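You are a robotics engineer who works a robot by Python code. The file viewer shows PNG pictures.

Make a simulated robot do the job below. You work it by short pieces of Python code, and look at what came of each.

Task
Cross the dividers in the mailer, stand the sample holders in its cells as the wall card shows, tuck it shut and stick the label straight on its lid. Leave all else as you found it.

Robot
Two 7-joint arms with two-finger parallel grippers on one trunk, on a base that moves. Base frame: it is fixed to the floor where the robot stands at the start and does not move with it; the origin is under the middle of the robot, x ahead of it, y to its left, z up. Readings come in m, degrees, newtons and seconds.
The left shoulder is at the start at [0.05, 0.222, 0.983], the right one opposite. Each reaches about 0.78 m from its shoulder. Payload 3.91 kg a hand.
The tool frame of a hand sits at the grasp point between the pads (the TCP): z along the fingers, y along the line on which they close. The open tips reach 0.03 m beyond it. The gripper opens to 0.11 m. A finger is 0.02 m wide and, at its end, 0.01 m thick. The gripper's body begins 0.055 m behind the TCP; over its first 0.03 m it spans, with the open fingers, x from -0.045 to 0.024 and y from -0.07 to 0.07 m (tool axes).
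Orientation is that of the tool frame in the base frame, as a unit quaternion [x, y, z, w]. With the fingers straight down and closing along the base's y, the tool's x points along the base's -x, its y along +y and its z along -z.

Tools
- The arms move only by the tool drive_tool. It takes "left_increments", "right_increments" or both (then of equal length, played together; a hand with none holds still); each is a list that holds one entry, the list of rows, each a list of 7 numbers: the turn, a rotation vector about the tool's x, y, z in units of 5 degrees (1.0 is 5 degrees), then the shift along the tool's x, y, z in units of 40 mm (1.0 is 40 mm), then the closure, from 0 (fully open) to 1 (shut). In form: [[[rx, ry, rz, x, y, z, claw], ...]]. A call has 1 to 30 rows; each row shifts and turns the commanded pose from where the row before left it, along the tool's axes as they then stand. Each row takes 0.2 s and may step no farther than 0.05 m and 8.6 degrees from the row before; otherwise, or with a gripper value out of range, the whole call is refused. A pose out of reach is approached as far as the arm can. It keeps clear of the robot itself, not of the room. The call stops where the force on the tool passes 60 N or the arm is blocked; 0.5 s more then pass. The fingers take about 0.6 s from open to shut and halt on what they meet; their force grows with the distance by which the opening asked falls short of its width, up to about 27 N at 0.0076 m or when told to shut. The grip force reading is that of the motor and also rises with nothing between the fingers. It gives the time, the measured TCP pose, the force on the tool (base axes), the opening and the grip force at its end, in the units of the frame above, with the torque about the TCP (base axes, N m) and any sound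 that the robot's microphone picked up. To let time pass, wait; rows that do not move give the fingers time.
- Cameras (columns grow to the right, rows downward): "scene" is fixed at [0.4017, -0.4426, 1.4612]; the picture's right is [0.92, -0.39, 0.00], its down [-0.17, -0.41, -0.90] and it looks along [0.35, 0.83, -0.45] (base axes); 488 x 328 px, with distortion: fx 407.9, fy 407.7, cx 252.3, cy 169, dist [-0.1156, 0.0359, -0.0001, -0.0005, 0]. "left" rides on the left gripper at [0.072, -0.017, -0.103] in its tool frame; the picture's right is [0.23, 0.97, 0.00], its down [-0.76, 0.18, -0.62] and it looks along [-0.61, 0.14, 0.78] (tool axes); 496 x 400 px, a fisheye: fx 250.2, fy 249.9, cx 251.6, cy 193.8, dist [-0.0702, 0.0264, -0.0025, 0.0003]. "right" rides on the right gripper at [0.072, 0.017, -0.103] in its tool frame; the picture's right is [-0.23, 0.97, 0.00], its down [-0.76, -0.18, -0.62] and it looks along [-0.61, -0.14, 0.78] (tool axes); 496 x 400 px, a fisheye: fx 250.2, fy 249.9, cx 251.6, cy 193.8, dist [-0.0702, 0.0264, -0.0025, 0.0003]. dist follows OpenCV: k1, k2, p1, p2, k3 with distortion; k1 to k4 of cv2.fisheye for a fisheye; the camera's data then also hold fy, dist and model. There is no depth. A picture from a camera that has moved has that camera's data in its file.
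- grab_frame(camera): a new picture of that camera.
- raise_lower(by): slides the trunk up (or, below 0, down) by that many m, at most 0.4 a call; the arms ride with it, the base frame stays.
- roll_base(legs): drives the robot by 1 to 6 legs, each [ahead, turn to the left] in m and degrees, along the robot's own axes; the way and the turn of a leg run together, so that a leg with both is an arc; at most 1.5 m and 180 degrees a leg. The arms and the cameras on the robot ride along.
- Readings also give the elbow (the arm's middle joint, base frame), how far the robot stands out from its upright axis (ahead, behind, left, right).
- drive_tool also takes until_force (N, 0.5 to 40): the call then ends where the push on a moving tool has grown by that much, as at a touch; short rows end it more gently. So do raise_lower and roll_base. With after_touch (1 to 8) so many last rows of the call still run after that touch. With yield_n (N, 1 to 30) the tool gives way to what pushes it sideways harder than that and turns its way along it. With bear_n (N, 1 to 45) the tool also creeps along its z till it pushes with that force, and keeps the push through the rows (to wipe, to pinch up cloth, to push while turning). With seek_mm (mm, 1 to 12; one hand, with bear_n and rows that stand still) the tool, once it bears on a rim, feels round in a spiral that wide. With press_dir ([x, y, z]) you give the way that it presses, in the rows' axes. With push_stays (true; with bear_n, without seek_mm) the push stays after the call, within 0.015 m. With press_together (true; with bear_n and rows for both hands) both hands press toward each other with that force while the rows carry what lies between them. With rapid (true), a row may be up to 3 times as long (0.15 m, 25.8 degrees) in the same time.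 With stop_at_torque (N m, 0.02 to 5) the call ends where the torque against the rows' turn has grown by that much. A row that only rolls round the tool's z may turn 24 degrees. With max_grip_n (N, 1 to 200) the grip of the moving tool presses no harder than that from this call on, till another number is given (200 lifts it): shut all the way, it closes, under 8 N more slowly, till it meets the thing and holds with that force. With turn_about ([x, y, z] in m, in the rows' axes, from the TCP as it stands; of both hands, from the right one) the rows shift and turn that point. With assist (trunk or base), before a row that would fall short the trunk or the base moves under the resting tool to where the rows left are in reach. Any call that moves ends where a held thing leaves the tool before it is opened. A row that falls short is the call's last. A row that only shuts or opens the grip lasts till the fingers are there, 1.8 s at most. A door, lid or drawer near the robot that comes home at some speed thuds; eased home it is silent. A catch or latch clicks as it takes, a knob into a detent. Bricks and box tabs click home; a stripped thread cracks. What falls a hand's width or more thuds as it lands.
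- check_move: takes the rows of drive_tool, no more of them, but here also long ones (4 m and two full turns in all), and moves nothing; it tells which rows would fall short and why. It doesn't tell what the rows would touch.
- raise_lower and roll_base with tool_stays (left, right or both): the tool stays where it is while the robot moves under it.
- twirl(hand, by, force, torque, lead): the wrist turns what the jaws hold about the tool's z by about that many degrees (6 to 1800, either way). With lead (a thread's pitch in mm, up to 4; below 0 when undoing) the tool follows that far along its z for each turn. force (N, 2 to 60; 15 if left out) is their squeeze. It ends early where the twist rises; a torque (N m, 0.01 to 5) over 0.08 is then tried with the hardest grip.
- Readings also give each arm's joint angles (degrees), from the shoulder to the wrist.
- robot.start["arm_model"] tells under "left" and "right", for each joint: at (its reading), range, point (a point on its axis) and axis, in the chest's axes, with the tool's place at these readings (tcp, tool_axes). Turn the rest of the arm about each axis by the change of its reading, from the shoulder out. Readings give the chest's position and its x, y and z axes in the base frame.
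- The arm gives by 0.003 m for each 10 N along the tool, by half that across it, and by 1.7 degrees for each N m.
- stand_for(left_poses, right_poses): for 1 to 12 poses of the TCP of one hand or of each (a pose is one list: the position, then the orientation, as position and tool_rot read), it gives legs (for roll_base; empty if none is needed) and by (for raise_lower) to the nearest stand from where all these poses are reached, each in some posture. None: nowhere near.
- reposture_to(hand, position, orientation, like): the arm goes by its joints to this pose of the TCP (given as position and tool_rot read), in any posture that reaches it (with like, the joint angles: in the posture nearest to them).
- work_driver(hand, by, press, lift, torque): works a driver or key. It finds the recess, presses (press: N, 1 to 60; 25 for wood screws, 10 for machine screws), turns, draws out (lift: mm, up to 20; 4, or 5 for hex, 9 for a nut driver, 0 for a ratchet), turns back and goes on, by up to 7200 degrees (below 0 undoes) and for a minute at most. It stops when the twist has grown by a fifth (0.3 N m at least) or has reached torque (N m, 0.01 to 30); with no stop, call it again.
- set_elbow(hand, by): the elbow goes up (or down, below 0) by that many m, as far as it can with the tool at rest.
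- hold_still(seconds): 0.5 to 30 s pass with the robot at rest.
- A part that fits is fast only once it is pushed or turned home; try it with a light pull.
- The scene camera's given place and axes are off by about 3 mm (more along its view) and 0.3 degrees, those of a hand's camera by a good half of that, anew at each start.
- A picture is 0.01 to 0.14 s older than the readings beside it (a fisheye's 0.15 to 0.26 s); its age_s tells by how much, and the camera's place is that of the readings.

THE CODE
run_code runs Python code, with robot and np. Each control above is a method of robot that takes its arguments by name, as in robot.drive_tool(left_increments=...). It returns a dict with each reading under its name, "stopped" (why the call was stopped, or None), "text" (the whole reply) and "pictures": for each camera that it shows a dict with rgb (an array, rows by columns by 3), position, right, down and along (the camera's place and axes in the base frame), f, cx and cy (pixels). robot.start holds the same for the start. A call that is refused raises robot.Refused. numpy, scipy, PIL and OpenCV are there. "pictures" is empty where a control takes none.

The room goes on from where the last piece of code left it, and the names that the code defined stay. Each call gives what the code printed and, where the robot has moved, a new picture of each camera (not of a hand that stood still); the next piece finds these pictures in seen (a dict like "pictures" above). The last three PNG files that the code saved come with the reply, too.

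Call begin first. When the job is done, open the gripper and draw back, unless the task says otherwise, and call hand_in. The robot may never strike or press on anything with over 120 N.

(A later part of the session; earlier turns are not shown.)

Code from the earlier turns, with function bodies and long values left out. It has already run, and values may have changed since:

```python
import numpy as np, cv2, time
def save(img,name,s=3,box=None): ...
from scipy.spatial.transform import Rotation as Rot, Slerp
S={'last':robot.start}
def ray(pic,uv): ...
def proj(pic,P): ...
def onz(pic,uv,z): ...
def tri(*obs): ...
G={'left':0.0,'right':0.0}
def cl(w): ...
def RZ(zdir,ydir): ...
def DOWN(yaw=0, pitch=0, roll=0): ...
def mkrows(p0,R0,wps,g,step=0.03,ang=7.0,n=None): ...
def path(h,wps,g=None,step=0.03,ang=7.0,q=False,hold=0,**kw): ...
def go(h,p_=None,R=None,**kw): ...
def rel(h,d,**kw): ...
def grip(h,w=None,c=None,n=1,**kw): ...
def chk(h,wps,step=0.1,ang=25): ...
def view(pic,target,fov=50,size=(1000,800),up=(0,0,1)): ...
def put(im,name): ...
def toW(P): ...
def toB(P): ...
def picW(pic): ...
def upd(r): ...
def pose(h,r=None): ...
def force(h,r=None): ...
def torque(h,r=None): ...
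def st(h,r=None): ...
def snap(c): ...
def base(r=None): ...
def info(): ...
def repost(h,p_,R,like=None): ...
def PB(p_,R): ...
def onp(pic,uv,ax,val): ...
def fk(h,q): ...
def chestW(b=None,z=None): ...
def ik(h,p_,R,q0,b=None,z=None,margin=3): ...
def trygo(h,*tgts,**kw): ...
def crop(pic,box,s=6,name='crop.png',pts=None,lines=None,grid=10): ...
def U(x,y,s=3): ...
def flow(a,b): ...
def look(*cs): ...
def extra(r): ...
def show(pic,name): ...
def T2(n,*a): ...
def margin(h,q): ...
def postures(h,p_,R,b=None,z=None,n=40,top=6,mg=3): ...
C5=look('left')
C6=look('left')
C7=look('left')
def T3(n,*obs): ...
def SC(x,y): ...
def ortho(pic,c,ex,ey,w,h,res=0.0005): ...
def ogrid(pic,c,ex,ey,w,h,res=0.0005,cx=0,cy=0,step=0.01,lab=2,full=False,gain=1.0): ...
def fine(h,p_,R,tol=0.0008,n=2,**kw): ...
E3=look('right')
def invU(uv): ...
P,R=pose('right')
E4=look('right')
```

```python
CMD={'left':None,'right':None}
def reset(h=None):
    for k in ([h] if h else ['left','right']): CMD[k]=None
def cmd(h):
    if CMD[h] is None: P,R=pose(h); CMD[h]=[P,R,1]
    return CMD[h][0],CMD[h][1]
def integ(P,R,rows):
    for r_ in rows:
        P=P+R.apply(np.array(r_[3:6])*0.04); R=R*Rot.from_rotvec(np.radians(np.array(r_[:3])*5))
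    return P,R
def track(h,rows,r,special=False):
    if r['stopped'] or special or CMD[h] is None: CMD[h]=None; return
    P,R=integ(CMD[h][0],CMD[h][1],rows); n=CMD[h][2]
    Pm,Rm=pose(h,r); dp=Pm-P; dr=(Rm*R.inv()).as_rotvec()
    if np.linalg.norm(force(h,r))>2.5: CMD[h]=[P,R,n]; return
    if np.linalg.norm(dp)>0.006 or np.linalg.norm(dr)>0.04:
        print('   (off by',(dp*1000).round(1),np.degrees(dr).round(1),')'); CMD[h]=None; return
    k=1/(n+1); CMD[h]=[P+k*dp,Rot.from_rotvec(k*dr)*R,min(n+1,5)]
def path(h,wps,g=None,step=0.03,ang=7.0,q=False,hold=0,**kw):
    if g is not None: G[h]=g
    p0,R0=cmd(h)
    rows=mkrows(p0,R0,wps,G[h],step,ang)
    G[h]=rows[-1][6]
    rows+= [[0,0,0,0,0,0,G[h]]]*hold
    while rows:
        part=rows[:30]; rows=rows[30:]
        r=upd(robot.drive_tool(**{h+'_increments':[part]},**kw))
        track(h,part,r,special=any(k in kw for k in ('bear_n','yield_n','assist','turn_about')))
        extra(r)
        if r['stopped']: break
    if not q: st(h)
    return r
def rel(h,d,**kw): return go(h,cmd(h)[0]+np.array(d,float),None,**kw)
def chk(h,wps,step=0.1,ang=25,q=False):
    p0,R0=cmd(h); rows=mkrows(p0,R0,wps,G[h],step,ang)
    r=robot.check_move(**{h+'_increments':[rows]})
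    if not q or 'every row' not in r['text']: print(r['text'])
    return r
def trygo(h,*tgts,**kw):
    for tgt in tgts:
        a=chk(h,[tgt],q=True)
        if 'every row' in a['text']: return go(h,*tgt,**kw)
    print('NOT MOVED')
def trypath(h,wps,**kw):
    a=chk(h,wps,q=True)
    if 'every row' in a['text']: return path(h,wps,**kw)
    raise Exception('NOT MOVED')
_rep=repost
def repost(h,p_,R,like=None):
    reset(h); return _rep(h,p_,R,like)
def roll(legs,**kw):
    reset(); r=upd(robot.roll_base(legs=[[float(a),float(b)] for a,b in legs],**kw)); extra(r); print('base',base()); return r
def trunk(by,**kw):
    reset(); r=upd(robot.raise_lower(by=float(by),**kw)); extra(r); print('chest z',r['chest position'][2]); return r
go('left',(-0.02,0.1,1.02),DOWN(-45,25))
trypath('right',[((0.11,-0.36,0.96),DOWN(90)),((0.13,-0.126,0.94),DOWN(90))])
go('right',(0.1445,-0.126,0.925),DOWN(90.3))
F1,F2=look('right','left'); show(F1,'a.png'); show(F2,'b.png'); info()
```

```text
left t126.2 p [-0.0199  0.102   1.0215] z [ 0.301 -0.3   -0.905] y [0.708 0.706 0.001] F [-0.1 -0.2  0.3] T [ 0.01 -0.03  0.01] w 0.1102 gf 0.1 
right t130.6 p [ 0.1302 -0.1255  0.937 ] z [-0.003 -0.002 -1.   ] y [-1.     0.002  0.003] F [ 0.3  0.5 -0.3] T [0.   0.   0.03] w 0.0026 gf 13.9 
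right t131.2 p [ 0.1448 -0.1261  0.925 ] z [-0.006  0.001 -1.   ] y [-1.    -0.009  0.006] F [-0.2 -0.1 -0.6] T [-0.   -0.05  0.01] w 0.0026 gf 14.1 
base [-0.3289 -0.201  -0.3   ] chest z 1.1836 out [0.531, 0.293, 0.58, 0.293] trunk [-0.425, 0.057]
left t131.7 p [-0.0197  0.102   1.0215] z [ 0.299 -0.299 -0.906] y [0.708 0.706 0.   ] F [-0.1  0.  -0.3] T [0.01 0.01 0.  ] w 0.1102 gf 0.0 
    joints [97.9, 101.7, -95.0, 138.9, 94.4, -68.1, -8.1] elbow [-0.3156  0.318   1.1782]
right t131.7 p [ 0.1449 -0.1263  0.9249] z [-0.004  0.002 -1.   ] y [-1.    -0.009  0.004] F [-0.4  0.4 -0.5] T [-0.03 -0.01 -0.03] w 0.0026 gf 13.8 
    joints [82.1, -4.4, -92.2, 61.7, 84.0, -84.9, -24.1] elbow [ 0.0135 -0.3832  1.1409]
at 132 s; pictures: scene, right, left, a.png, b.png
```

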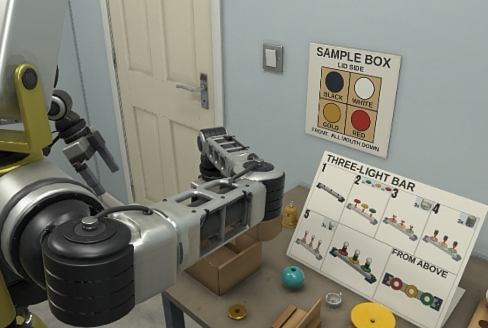

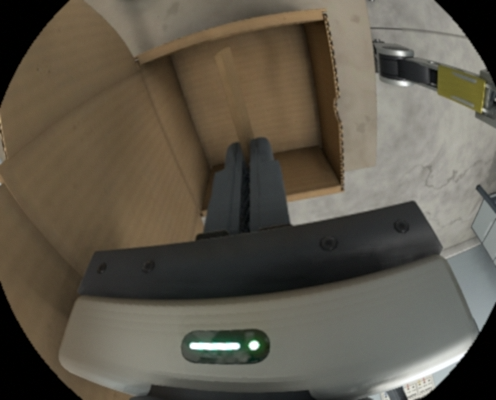

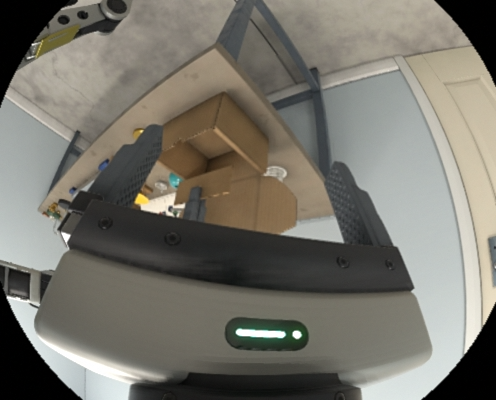

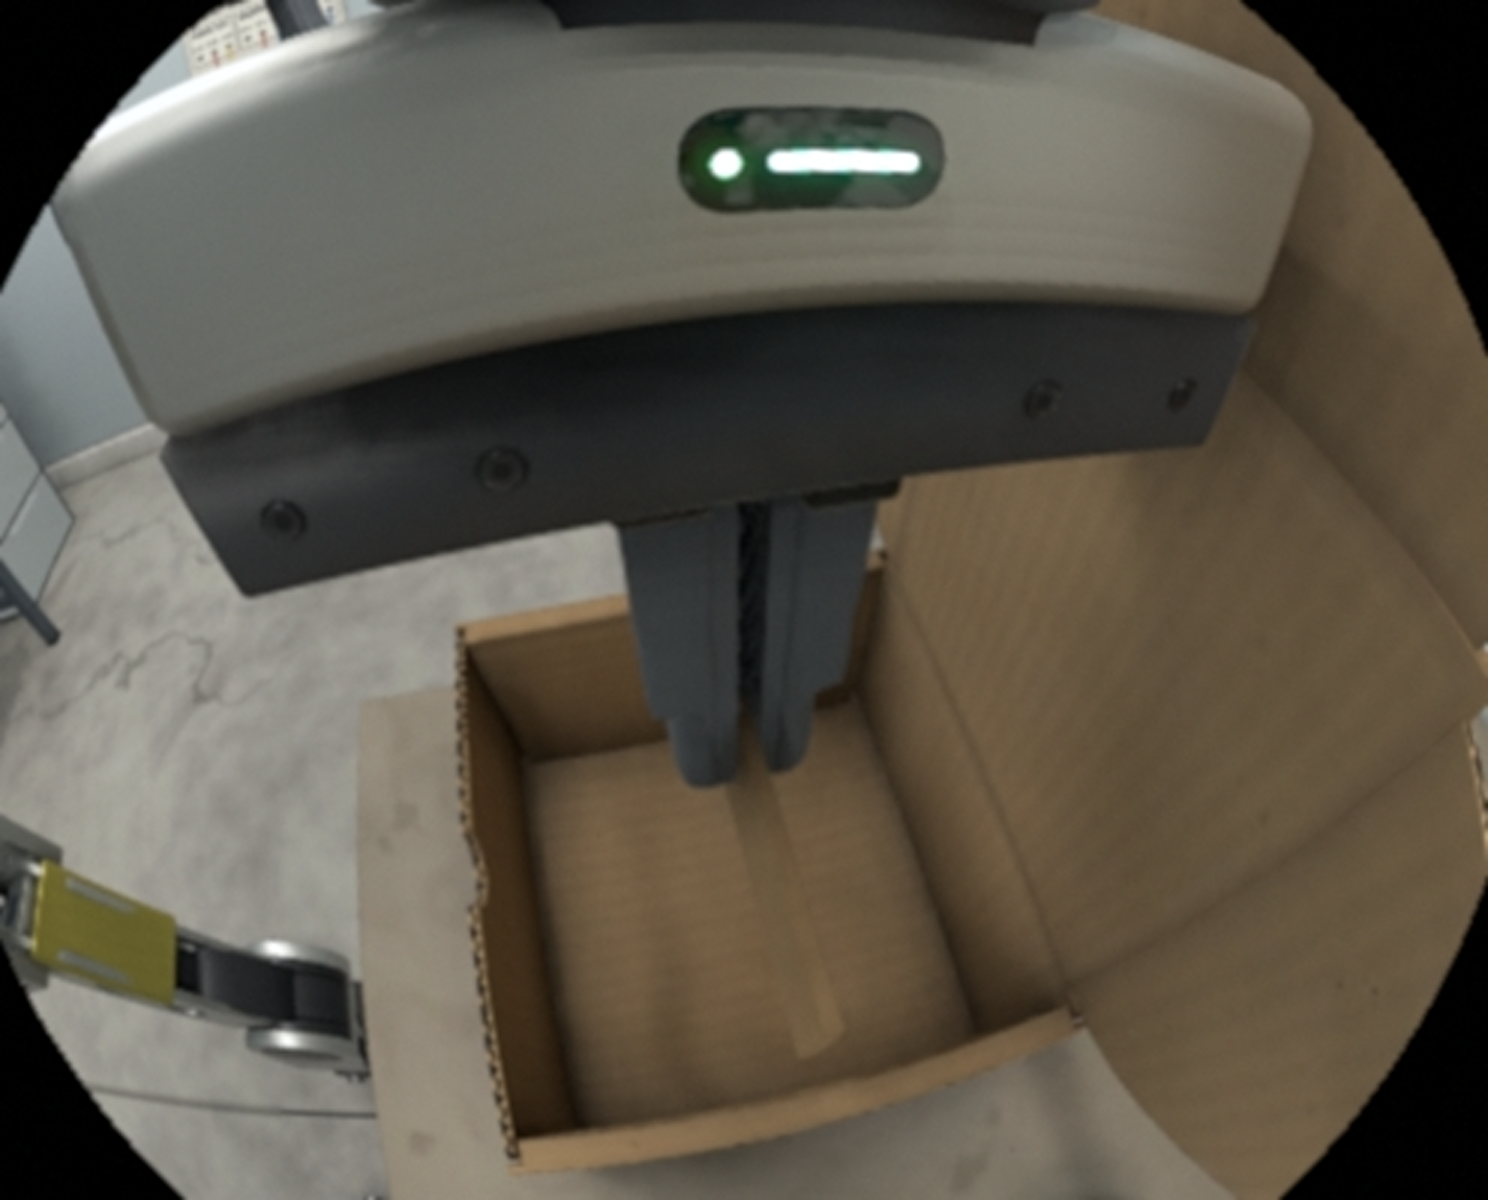

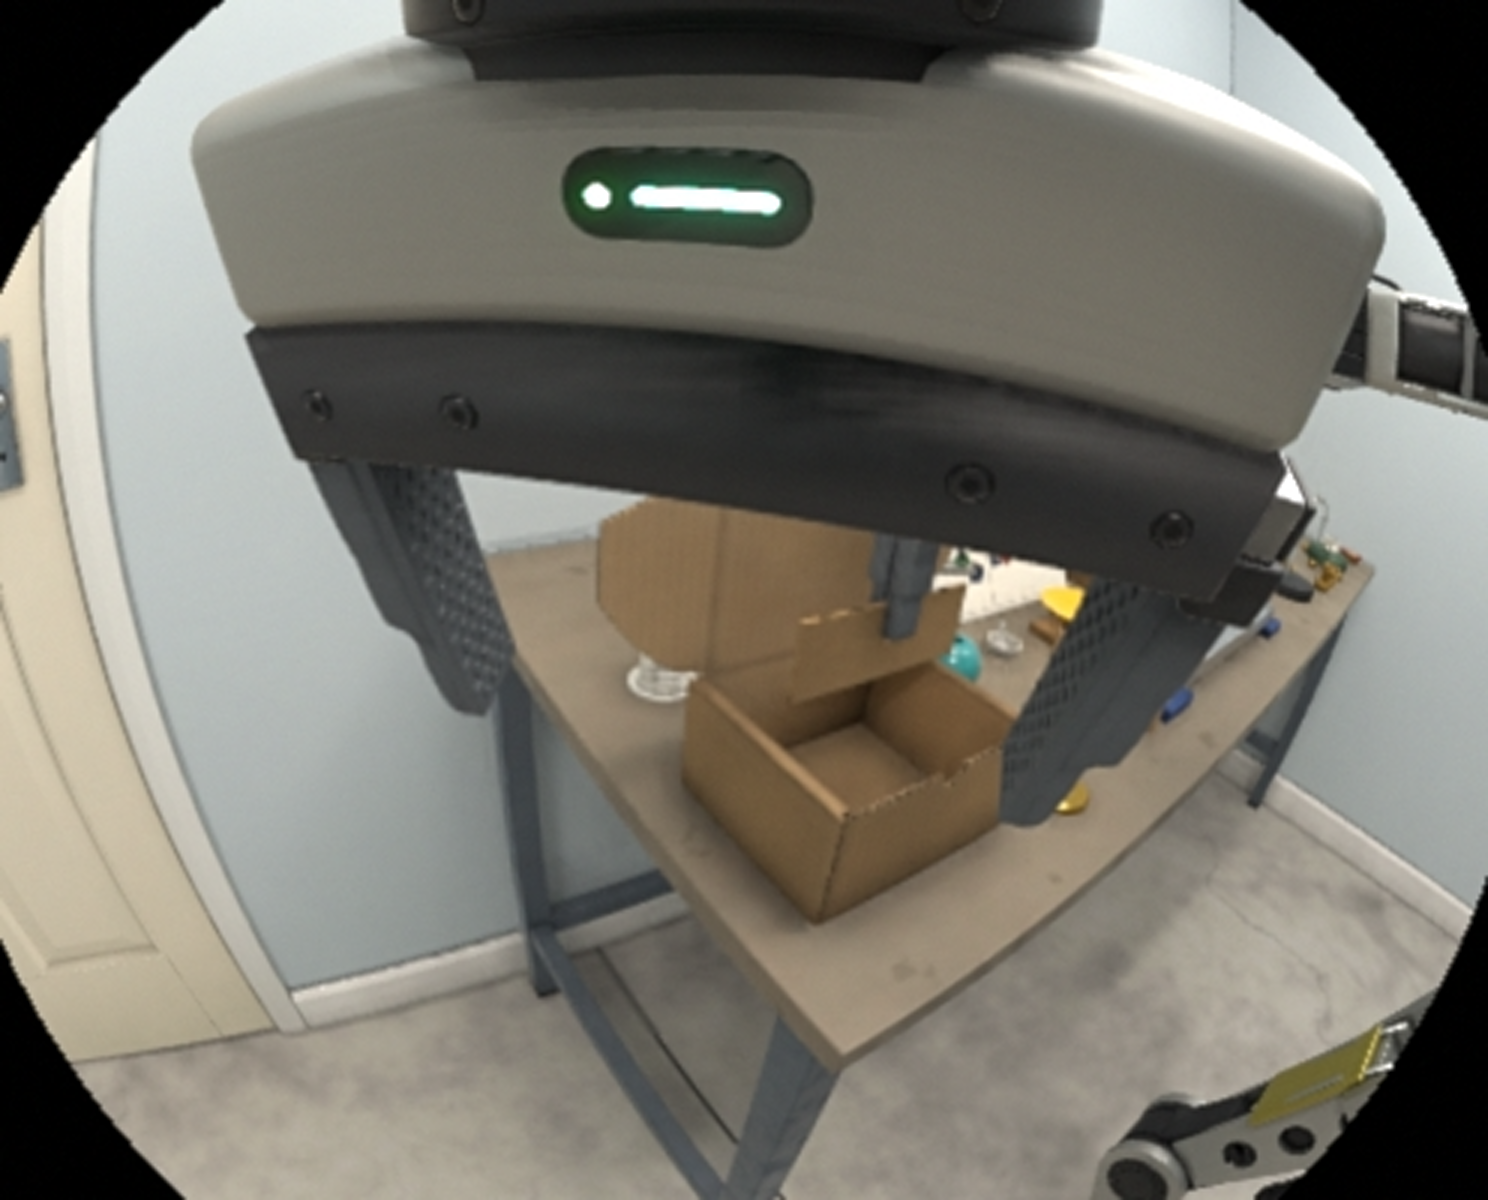

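```python
im1=ogrid(F1,(0.145,-0.126,0.847),(0,-1,0),(1,0,0),0.2,0.18,0.00025,0.126,0.145,step=0.005,lab=4,gain=1.5)
im2=ogrid(F1,(0.145,-0.126,0.7665),(0,-1,0),(1,0,0),0.2,0.18,0.00025,0.126,0.145,step=0.005,lab=4,gain=1.5)
put(im1,'a.png'); put(im2,'b.png')
P,R=pose('right')
print('held end top',onz(F1,U(832,1034),P[2]-0.0101),'held end bottom',onz(F1,U(803,1056),P[2]-0.0601))
T2('FL',F1,(459,629),C5,(574,775),C7,(477,972),F2,(846,818)); T2('FR',F1,(512,1172),C5,(990,852),C7,(963,1079),C6,(995,950))
T2('floor FL',F1,(524,765),C6,(590,870)); T2('floor BR',F1,(977,1033),C6,(956,669),F2,(864,722))
T2('div end',F1,(832,1034),F2,(966,583))
```

```text
held end top [ 0.1449 -0.192   0.9148] held end bottom [ 0.1451 -0.1918  0.8648]
FL [ 0.0719 -0.0443  0.8474] [1.3, 1.0, 2.4, 2.0]
FR [ 0.0742 -0.2087  0.8469] [1.3, 1.3, 1.5, 1.2]
floor FL [ 0.0826 -0.0642  0.7919] [3.4, 3.4]
floor BR [ 0.2134 -0.1991  0.769 ] [2.2, 2.9, 5.1]
div end [ 0.1438 -0.1926  0.916 ] [1.0, 1.0]
at 132 s; pictures: a.png, b.png
```

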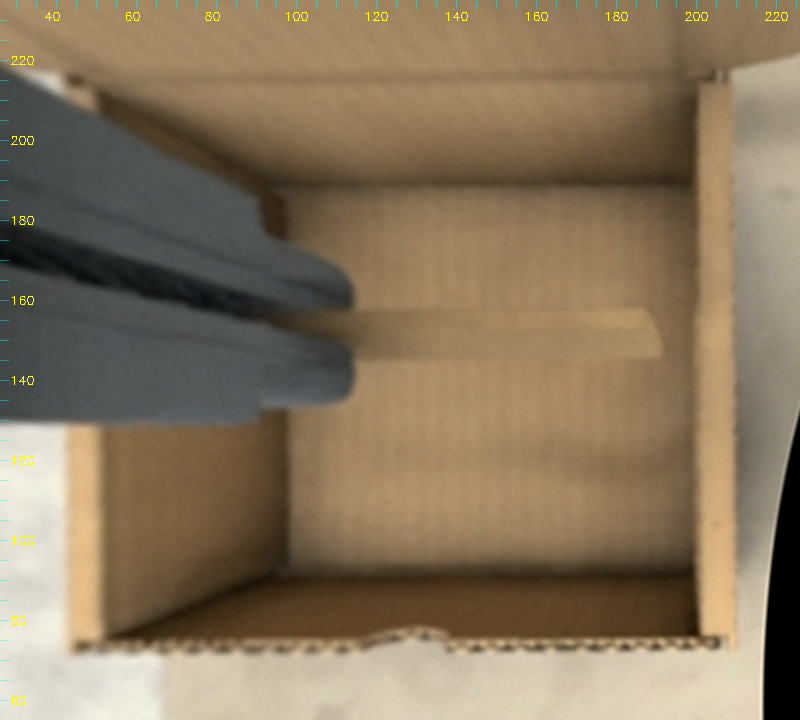

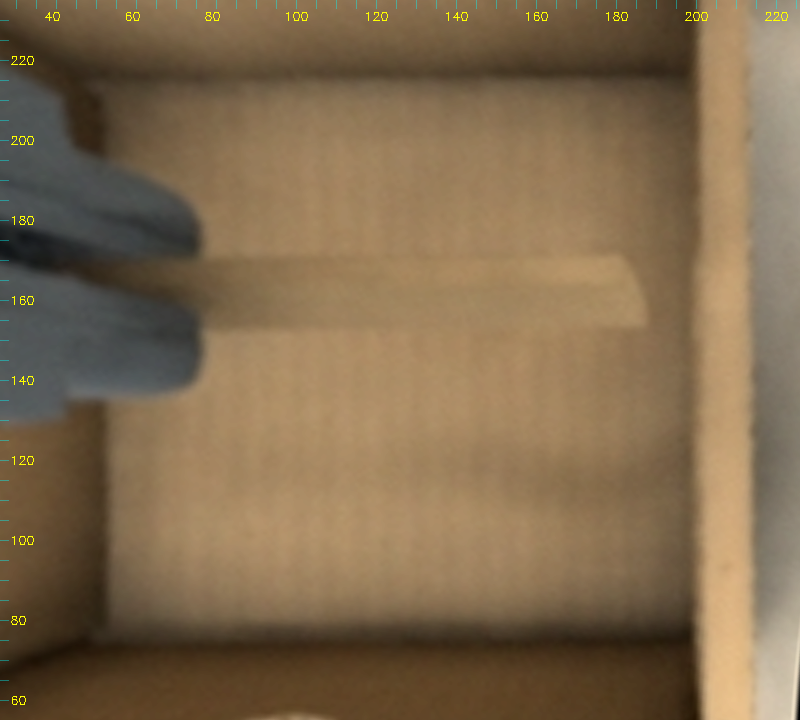

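```python
go('right',(0.147,-0.127,0.9),DOWN(90.2))
go('right',(0.147,-0.127,0.836),DOWN(90.2),step=0.01,hold=2)
r=go('right',(0.147,-0.127,0.818),DOWN(90.2),step=0.001,until_force=1.5)
F1,F2=look('right','left'); st('right'); show(F1,'a.png'); show(F2,'b.png')
```

```text
right t132.3 p [ 0.1468 -0.1284  0.9001] z [ 0.003 -0.005 -1.   ] y [-1.    -0.007 -0.003] F [ 0.6 -0.1  0. ] T [-0.02 -0.    0.03] w 0.0026 gf 14.2 
right t134.2 p [ 0.1462 -0.1262  0.8366] z [ 0.003 -0.005 -1.   ] y [-1.    -0.007 -0.003] F [ 0.4 -0.2  1.3] T [ 0.01 -0.01  0.01] w 0.0026 gf 14.3 
   >> stopped in row 15 (right hand): the force on the tool changed by as much as was asked; the commanded pose now lies on the row's line, as far along as the tool got
right t137.7 p [ 0.147  -0.126   0.8233] z [ 0.002 -0.003 -1.   ] y [-1.    -0.007 -0.002] F [0.2 0.1 0.5] T [-0.   -0.05 -0.01] w 0.0026 gf 14.1 STOP:stopped in row 15 (right hand): the force on the tool changed by as much as was asked; the commanded pose now lies on the row's line, as far along as the tool got
right t138.2 p [ 0.147  -0.126   0.8233] z [ 0.001 -0.004 -1.   ] y [-1.    -0.007 -0.   ] F [0.1 0.3 0.7] T [-0.01  0.02 -0.03] w 0.0026 gf 13.6
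at 138 s; pictures: scene, right, a.png, b.png
```

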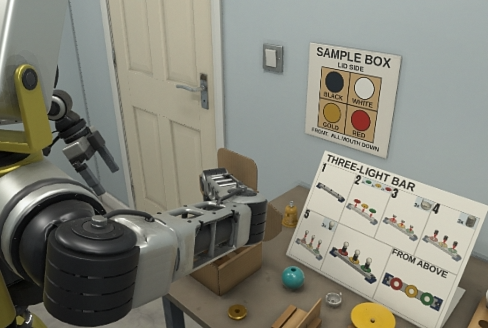

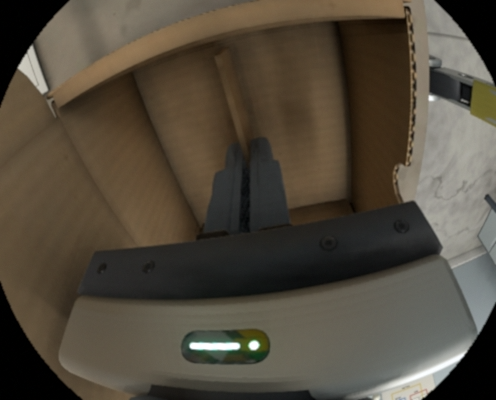

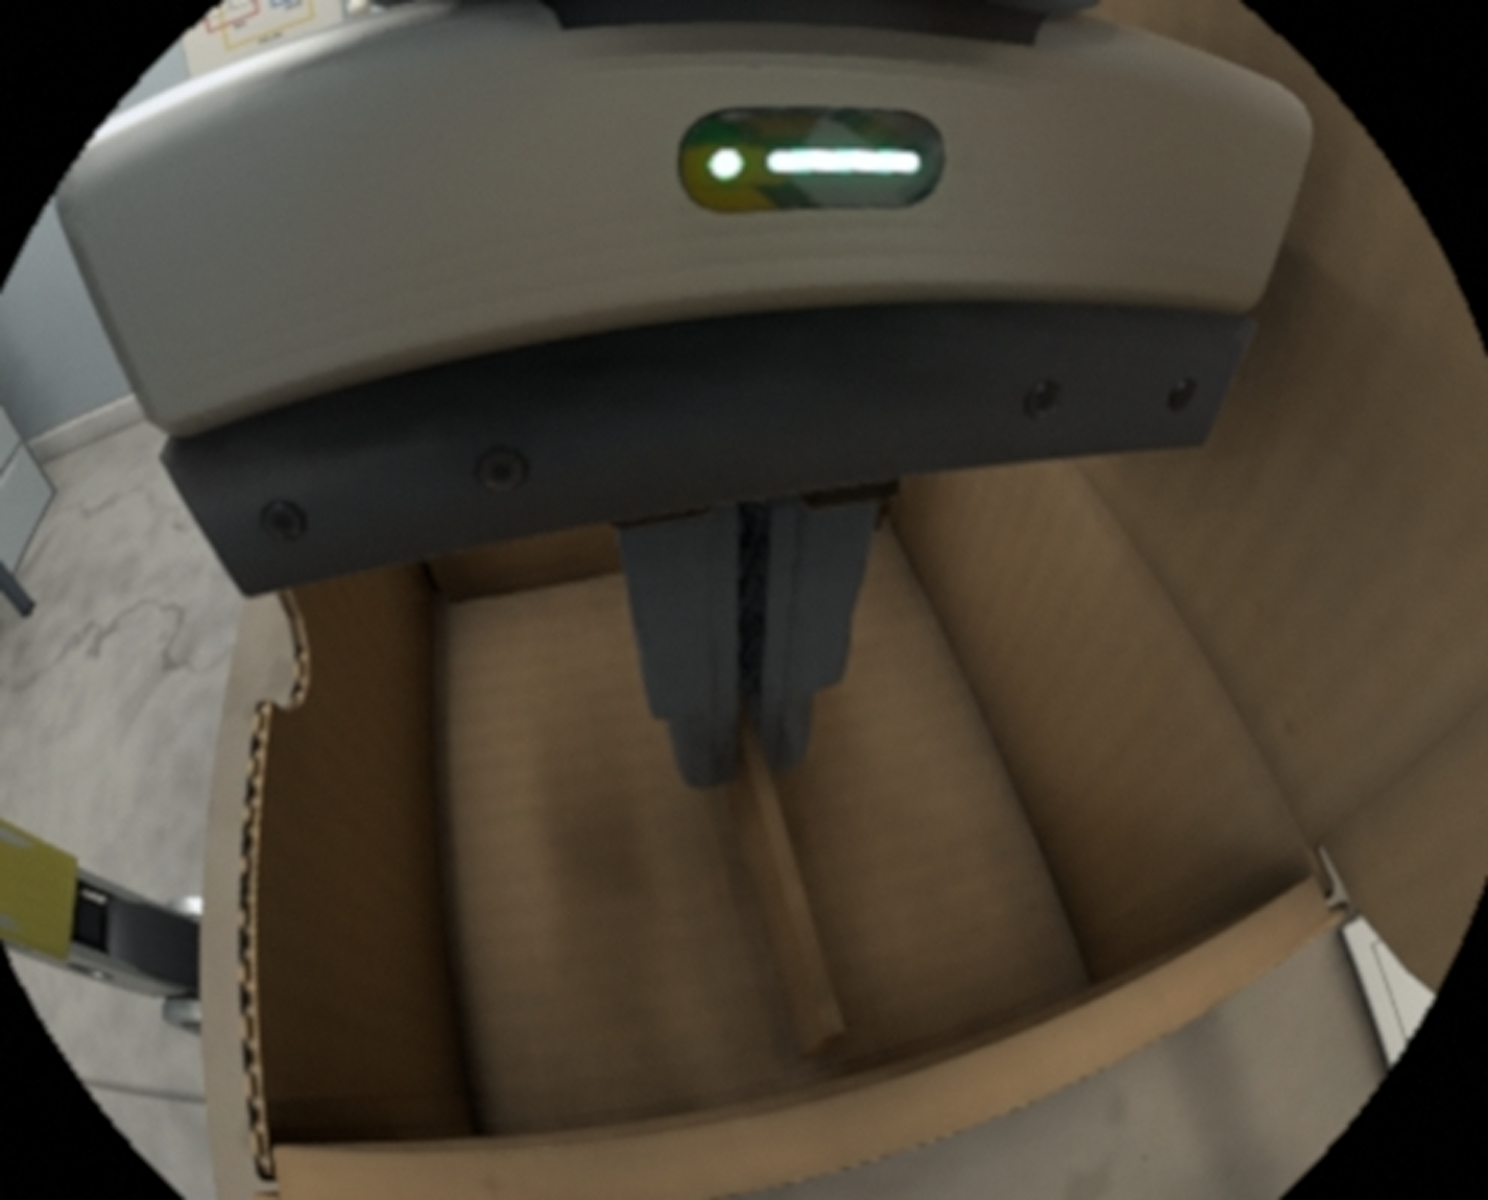

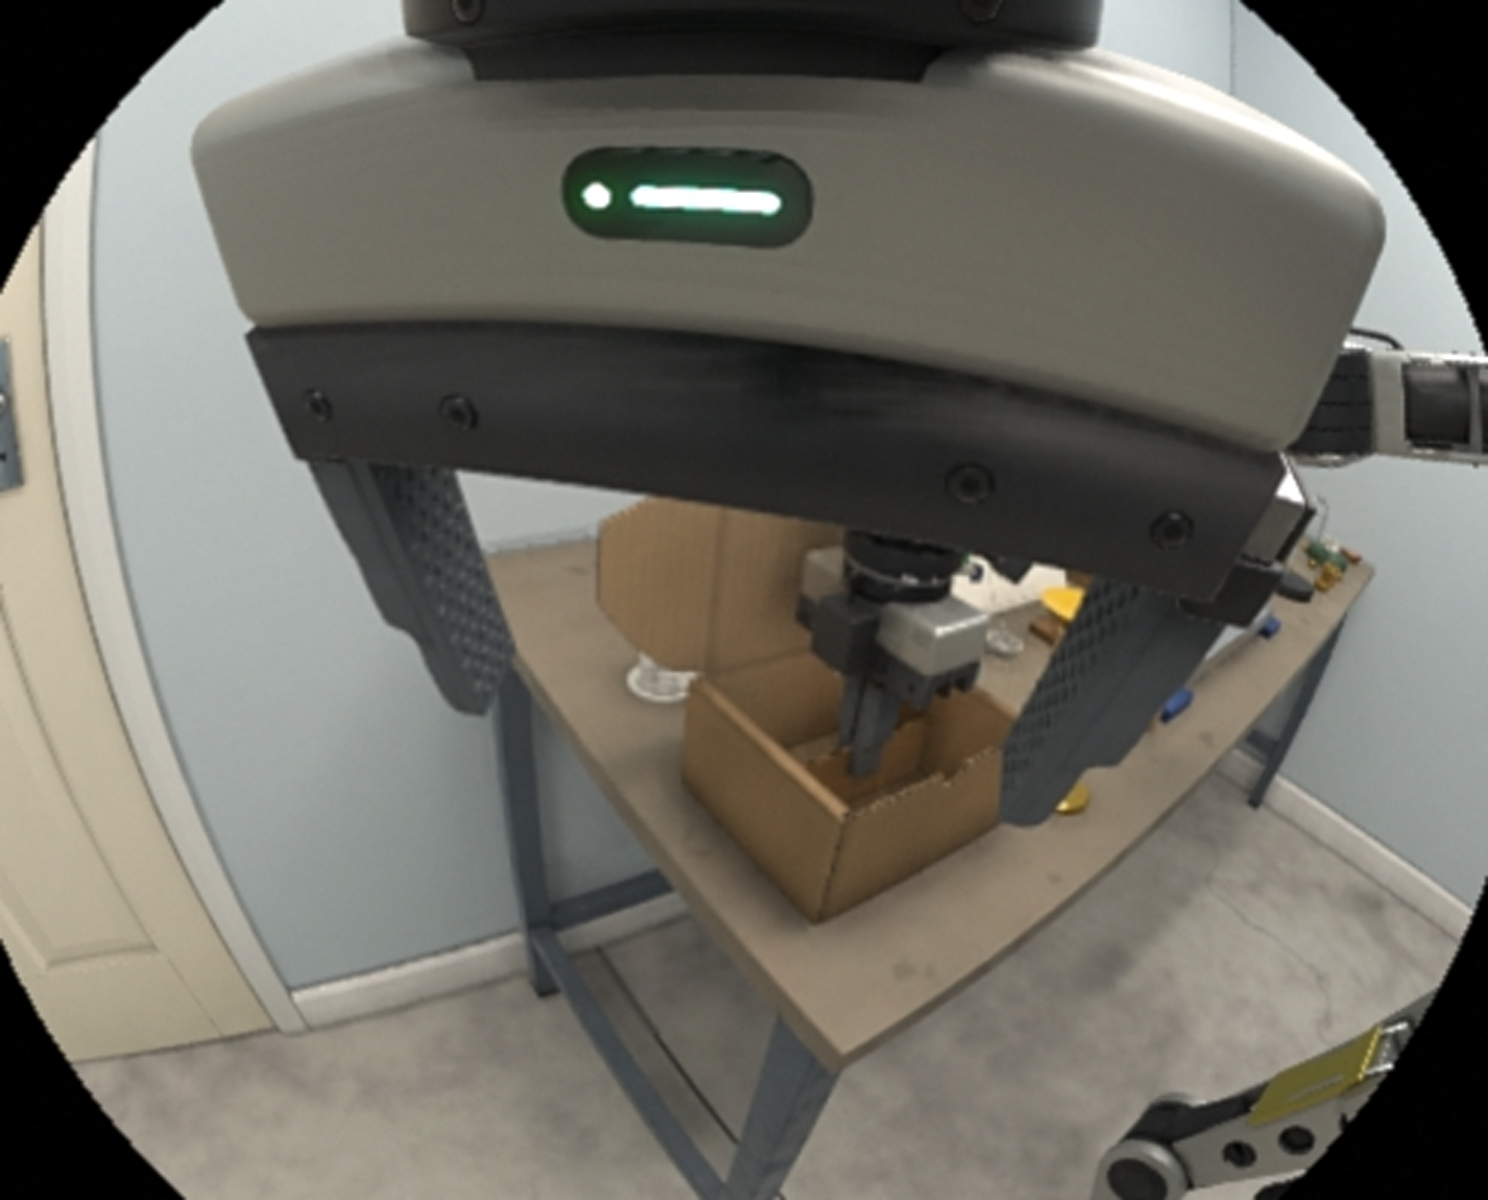

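```python
def opening(h,w1,n=6,w0=None,**kw):
    w0=S['last'][h+'_grip_width'] if w0 is None else w0
    rows=[[0,0,0,0,0,0,cl(w)] for w in np.linspace(w0,w1,n+1)[1:]]; G[h]=rows[-1][6]
    r=upd(robot.drive_tool(**{h+'_increments':[rows]},**kw)); extra(r); st(h); return r
opening('right',0.014,n=3)
F1=look('right'); show(F1,'a.png')
rel('right',(0,0,0.035),step=0.008)
F3=look('right'); show(F3,'b.png')
```

```text
right t139.5 p [ 0.1454 -0.1271  0.8241] z [-0.006  0.001 -1.   ] y [-1.    -0.007  0.006] F [-0.4 -0.2 -0.8] T [-0.   -0.01 -0.02] w 0.0137 gf 0.0 
right t141.5 p [ 0.145  -0.1277  0.8586] z [-0.001  0.002 -1.   ] y [-1.    -0.007  0.001] F [ 0.8  0.6 -0.2] T [ 0.02  0.01 -0.02] w 0.0137 gf 0.1
at 142 s; pictures: scene, right, a.png, b.png
```

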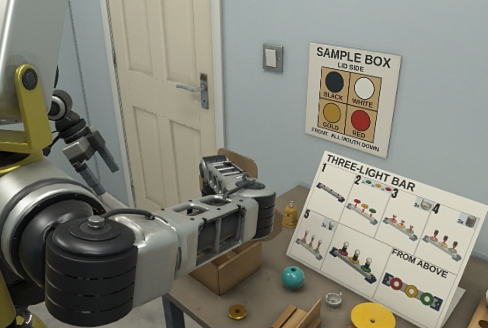

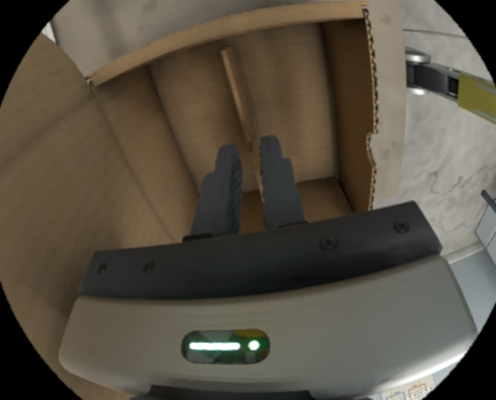

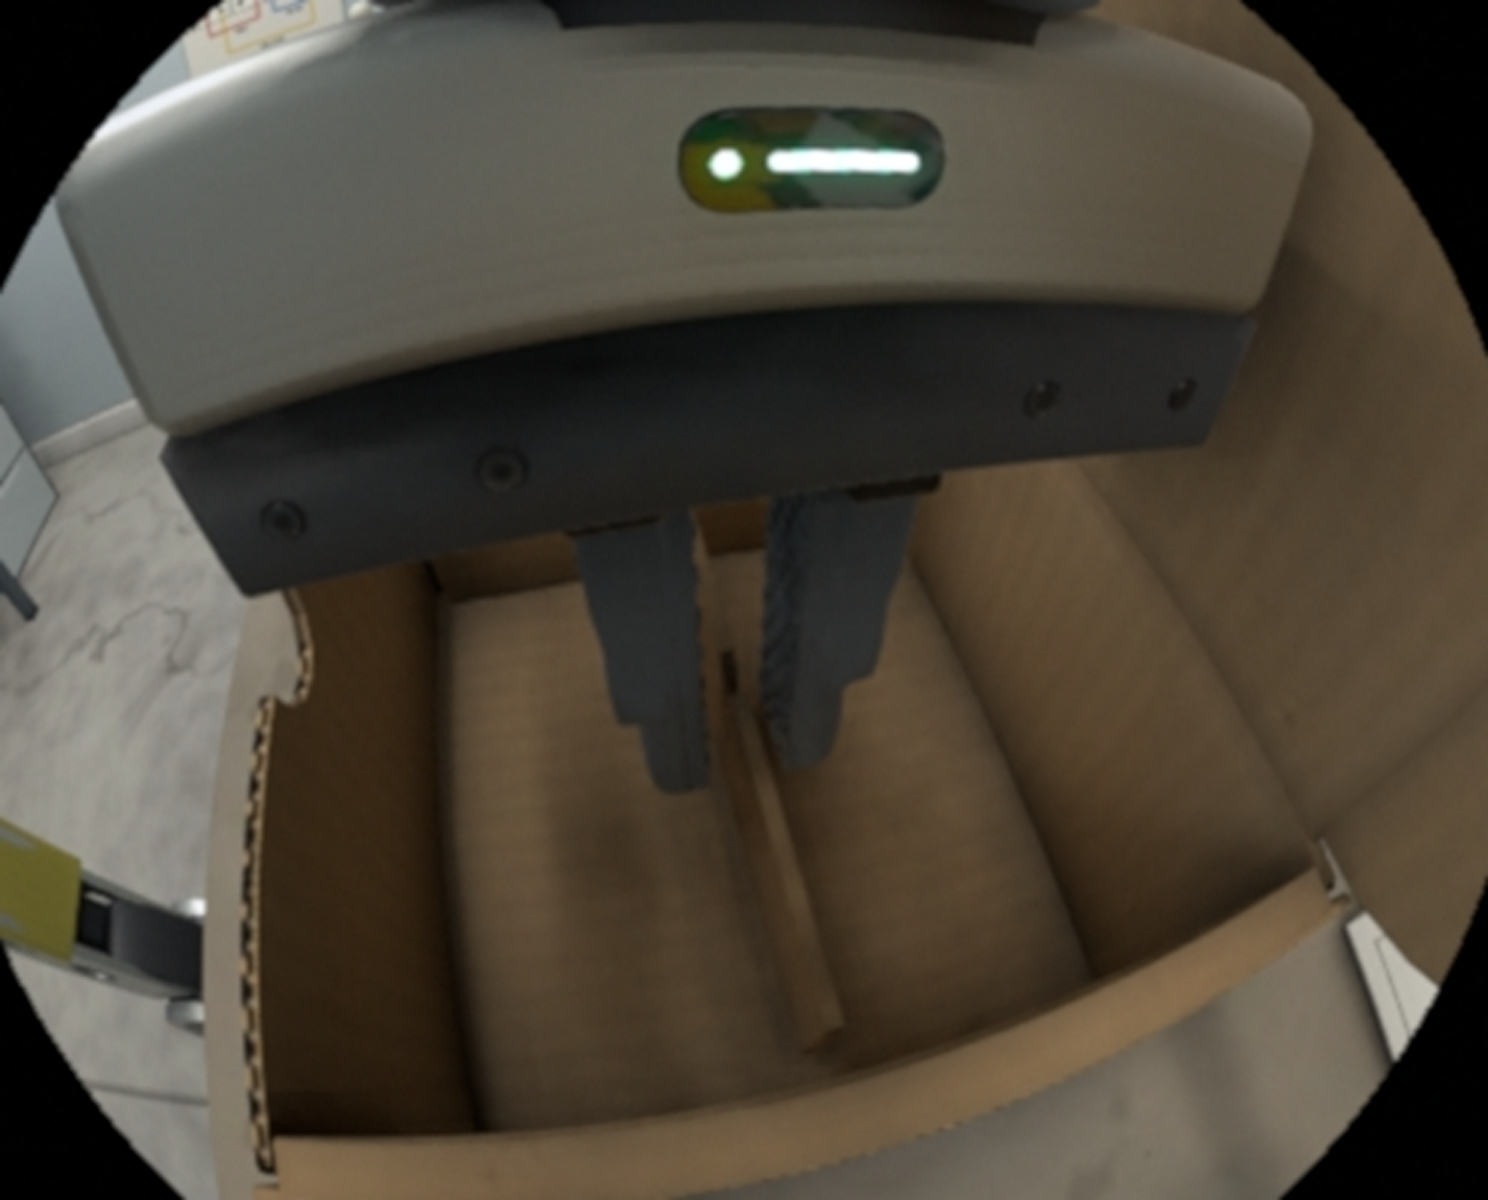

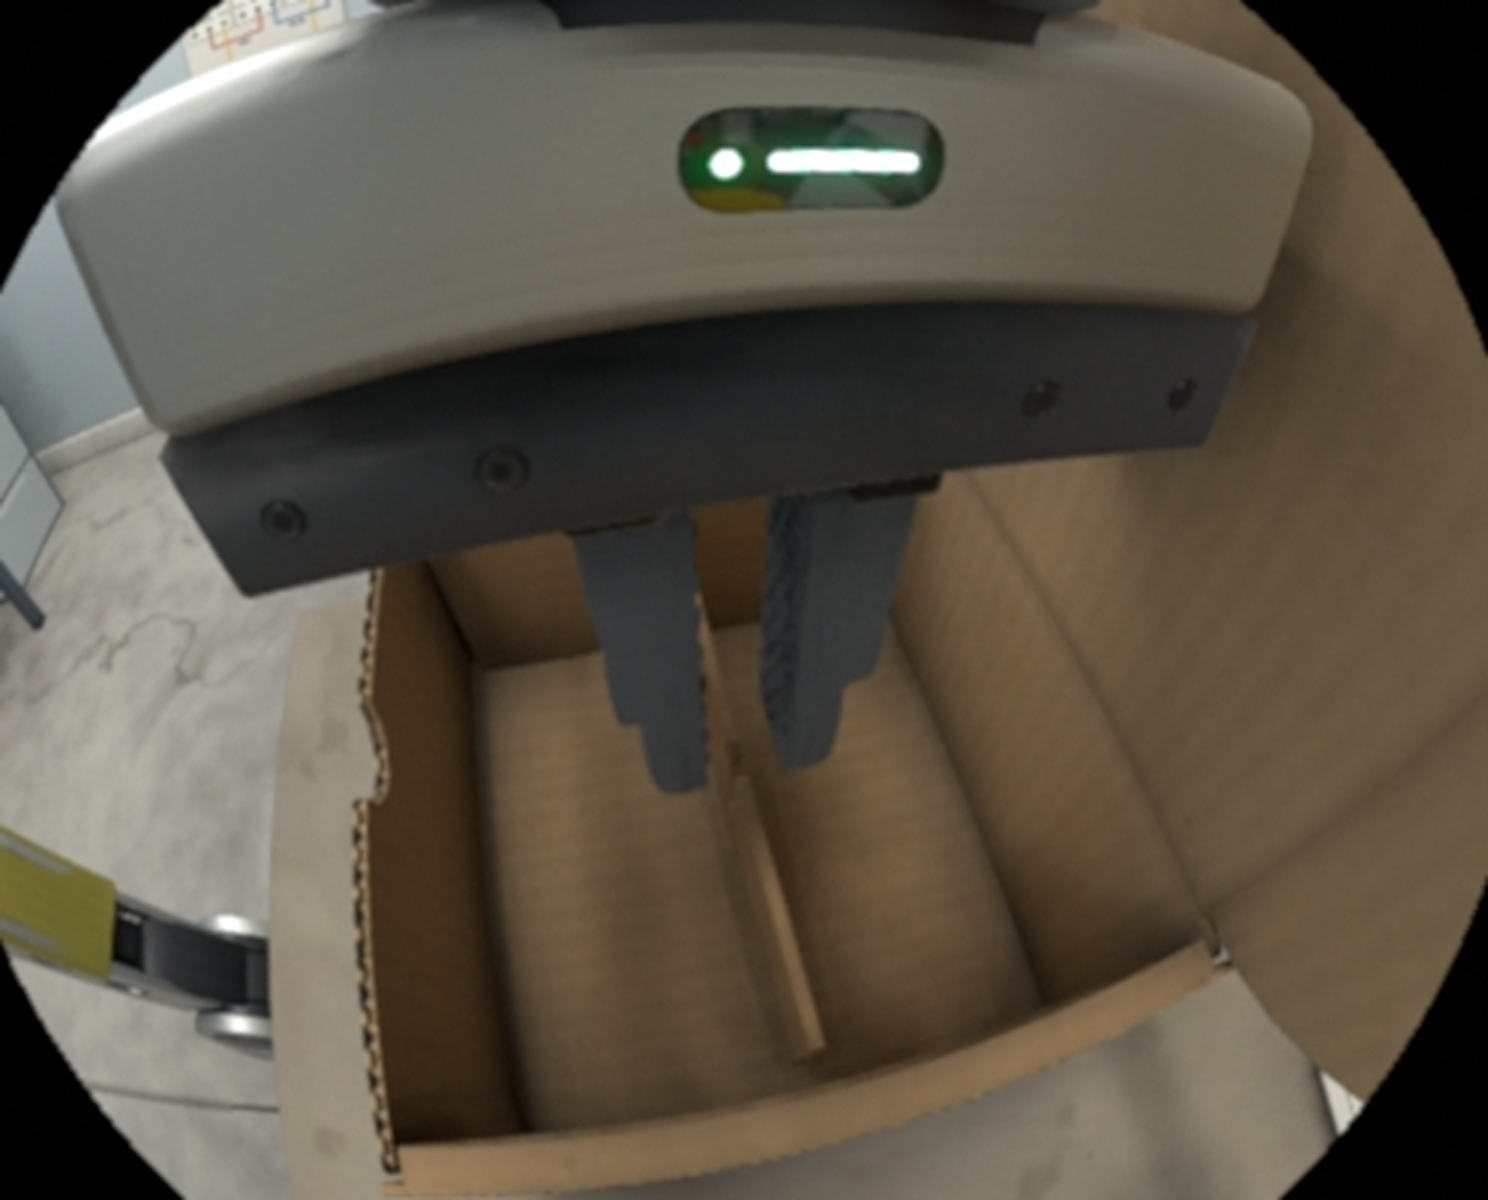

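```python
go('right',(0.145,-0.127,0.92),DOWN(90))
trypath('right',[((0.11,-0.127,0.93),DOWN(60)),((0.11,-0.127,0.93),DOWN(0,10))],g=cl(0.11))
go('right',(0.135,-0.127,0.895),DOWN(0,15))
H1=look('right'); show(H1,'a.png')
put(ogrid(H1,(0.1455,-0.126,0.79),(0,-1,0),(0,0,1),0.18,0.1,0.0002,0.126,0.79,step=0.005,gain=1.5),'b.png')
trypath('right',[((0.11,-0.13,0.93),DOWN(0,10)),((0.12,-0.42,0.92),DOWN(7,15))],g=cl(0.024))
ex=np.array([np.cos(np.radians(7)),np.sin(np.radians(7)),0])
go('right',np.array([0.1224,-0.4246,0.862])+ex*0.013,DOWN(7,15))
H2=look('right'); show(H2,'c.png')
```

```text
right t143.1 p [ 0.1447 -0.1264  0.9175] z [-0.003  0.001 -1.   ] y [-1.     0.002  0.003] F [ 0.   0.3 -0.3] T [ 0.01  0.01 -0.02] w 0.0137 gf 0.0 
right t146.4 p [ 0.1112 -0.1256  0.9313] z [ 0.177  0.001 -0.984] y [0.003 1.    0.002] F [-0.2  0.3  0.1] T [-0.01 -0.03  0.03] w 0.1099 gf 0.0 
right t147.3 p [ 0.1358 -0.1275  0.896 ] z [ 0.252 -0.005 -0.968] y [ 0.004  1.    -0.004] F [-1.1 -0.7  0.3] T [ 0.    0.01 -0.01] w 0.1099 gf 0.0 
right t150.6 p [ 0.1189 -0.4185  0.9188] z [ 0.259  0.032 -0.965] y [-0.123  0.992  0.   ] F [-0.3  1.2 -0.4] T [ 0.   -0.02  0.02] w 0.0399 gf 0.1 
right t151.5 p [ 0.1338 -0.4219  0.8614] z [ 0.259  0.03  -0.965] y [-0.123  0.992 -0.002] F [-0.  -0.8 -0.3] T [-0.01  0.03  0.02] w 0.0252 gf 0.2
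at 152 s; pictures: scene, right, a.png, b.png, c.png
```

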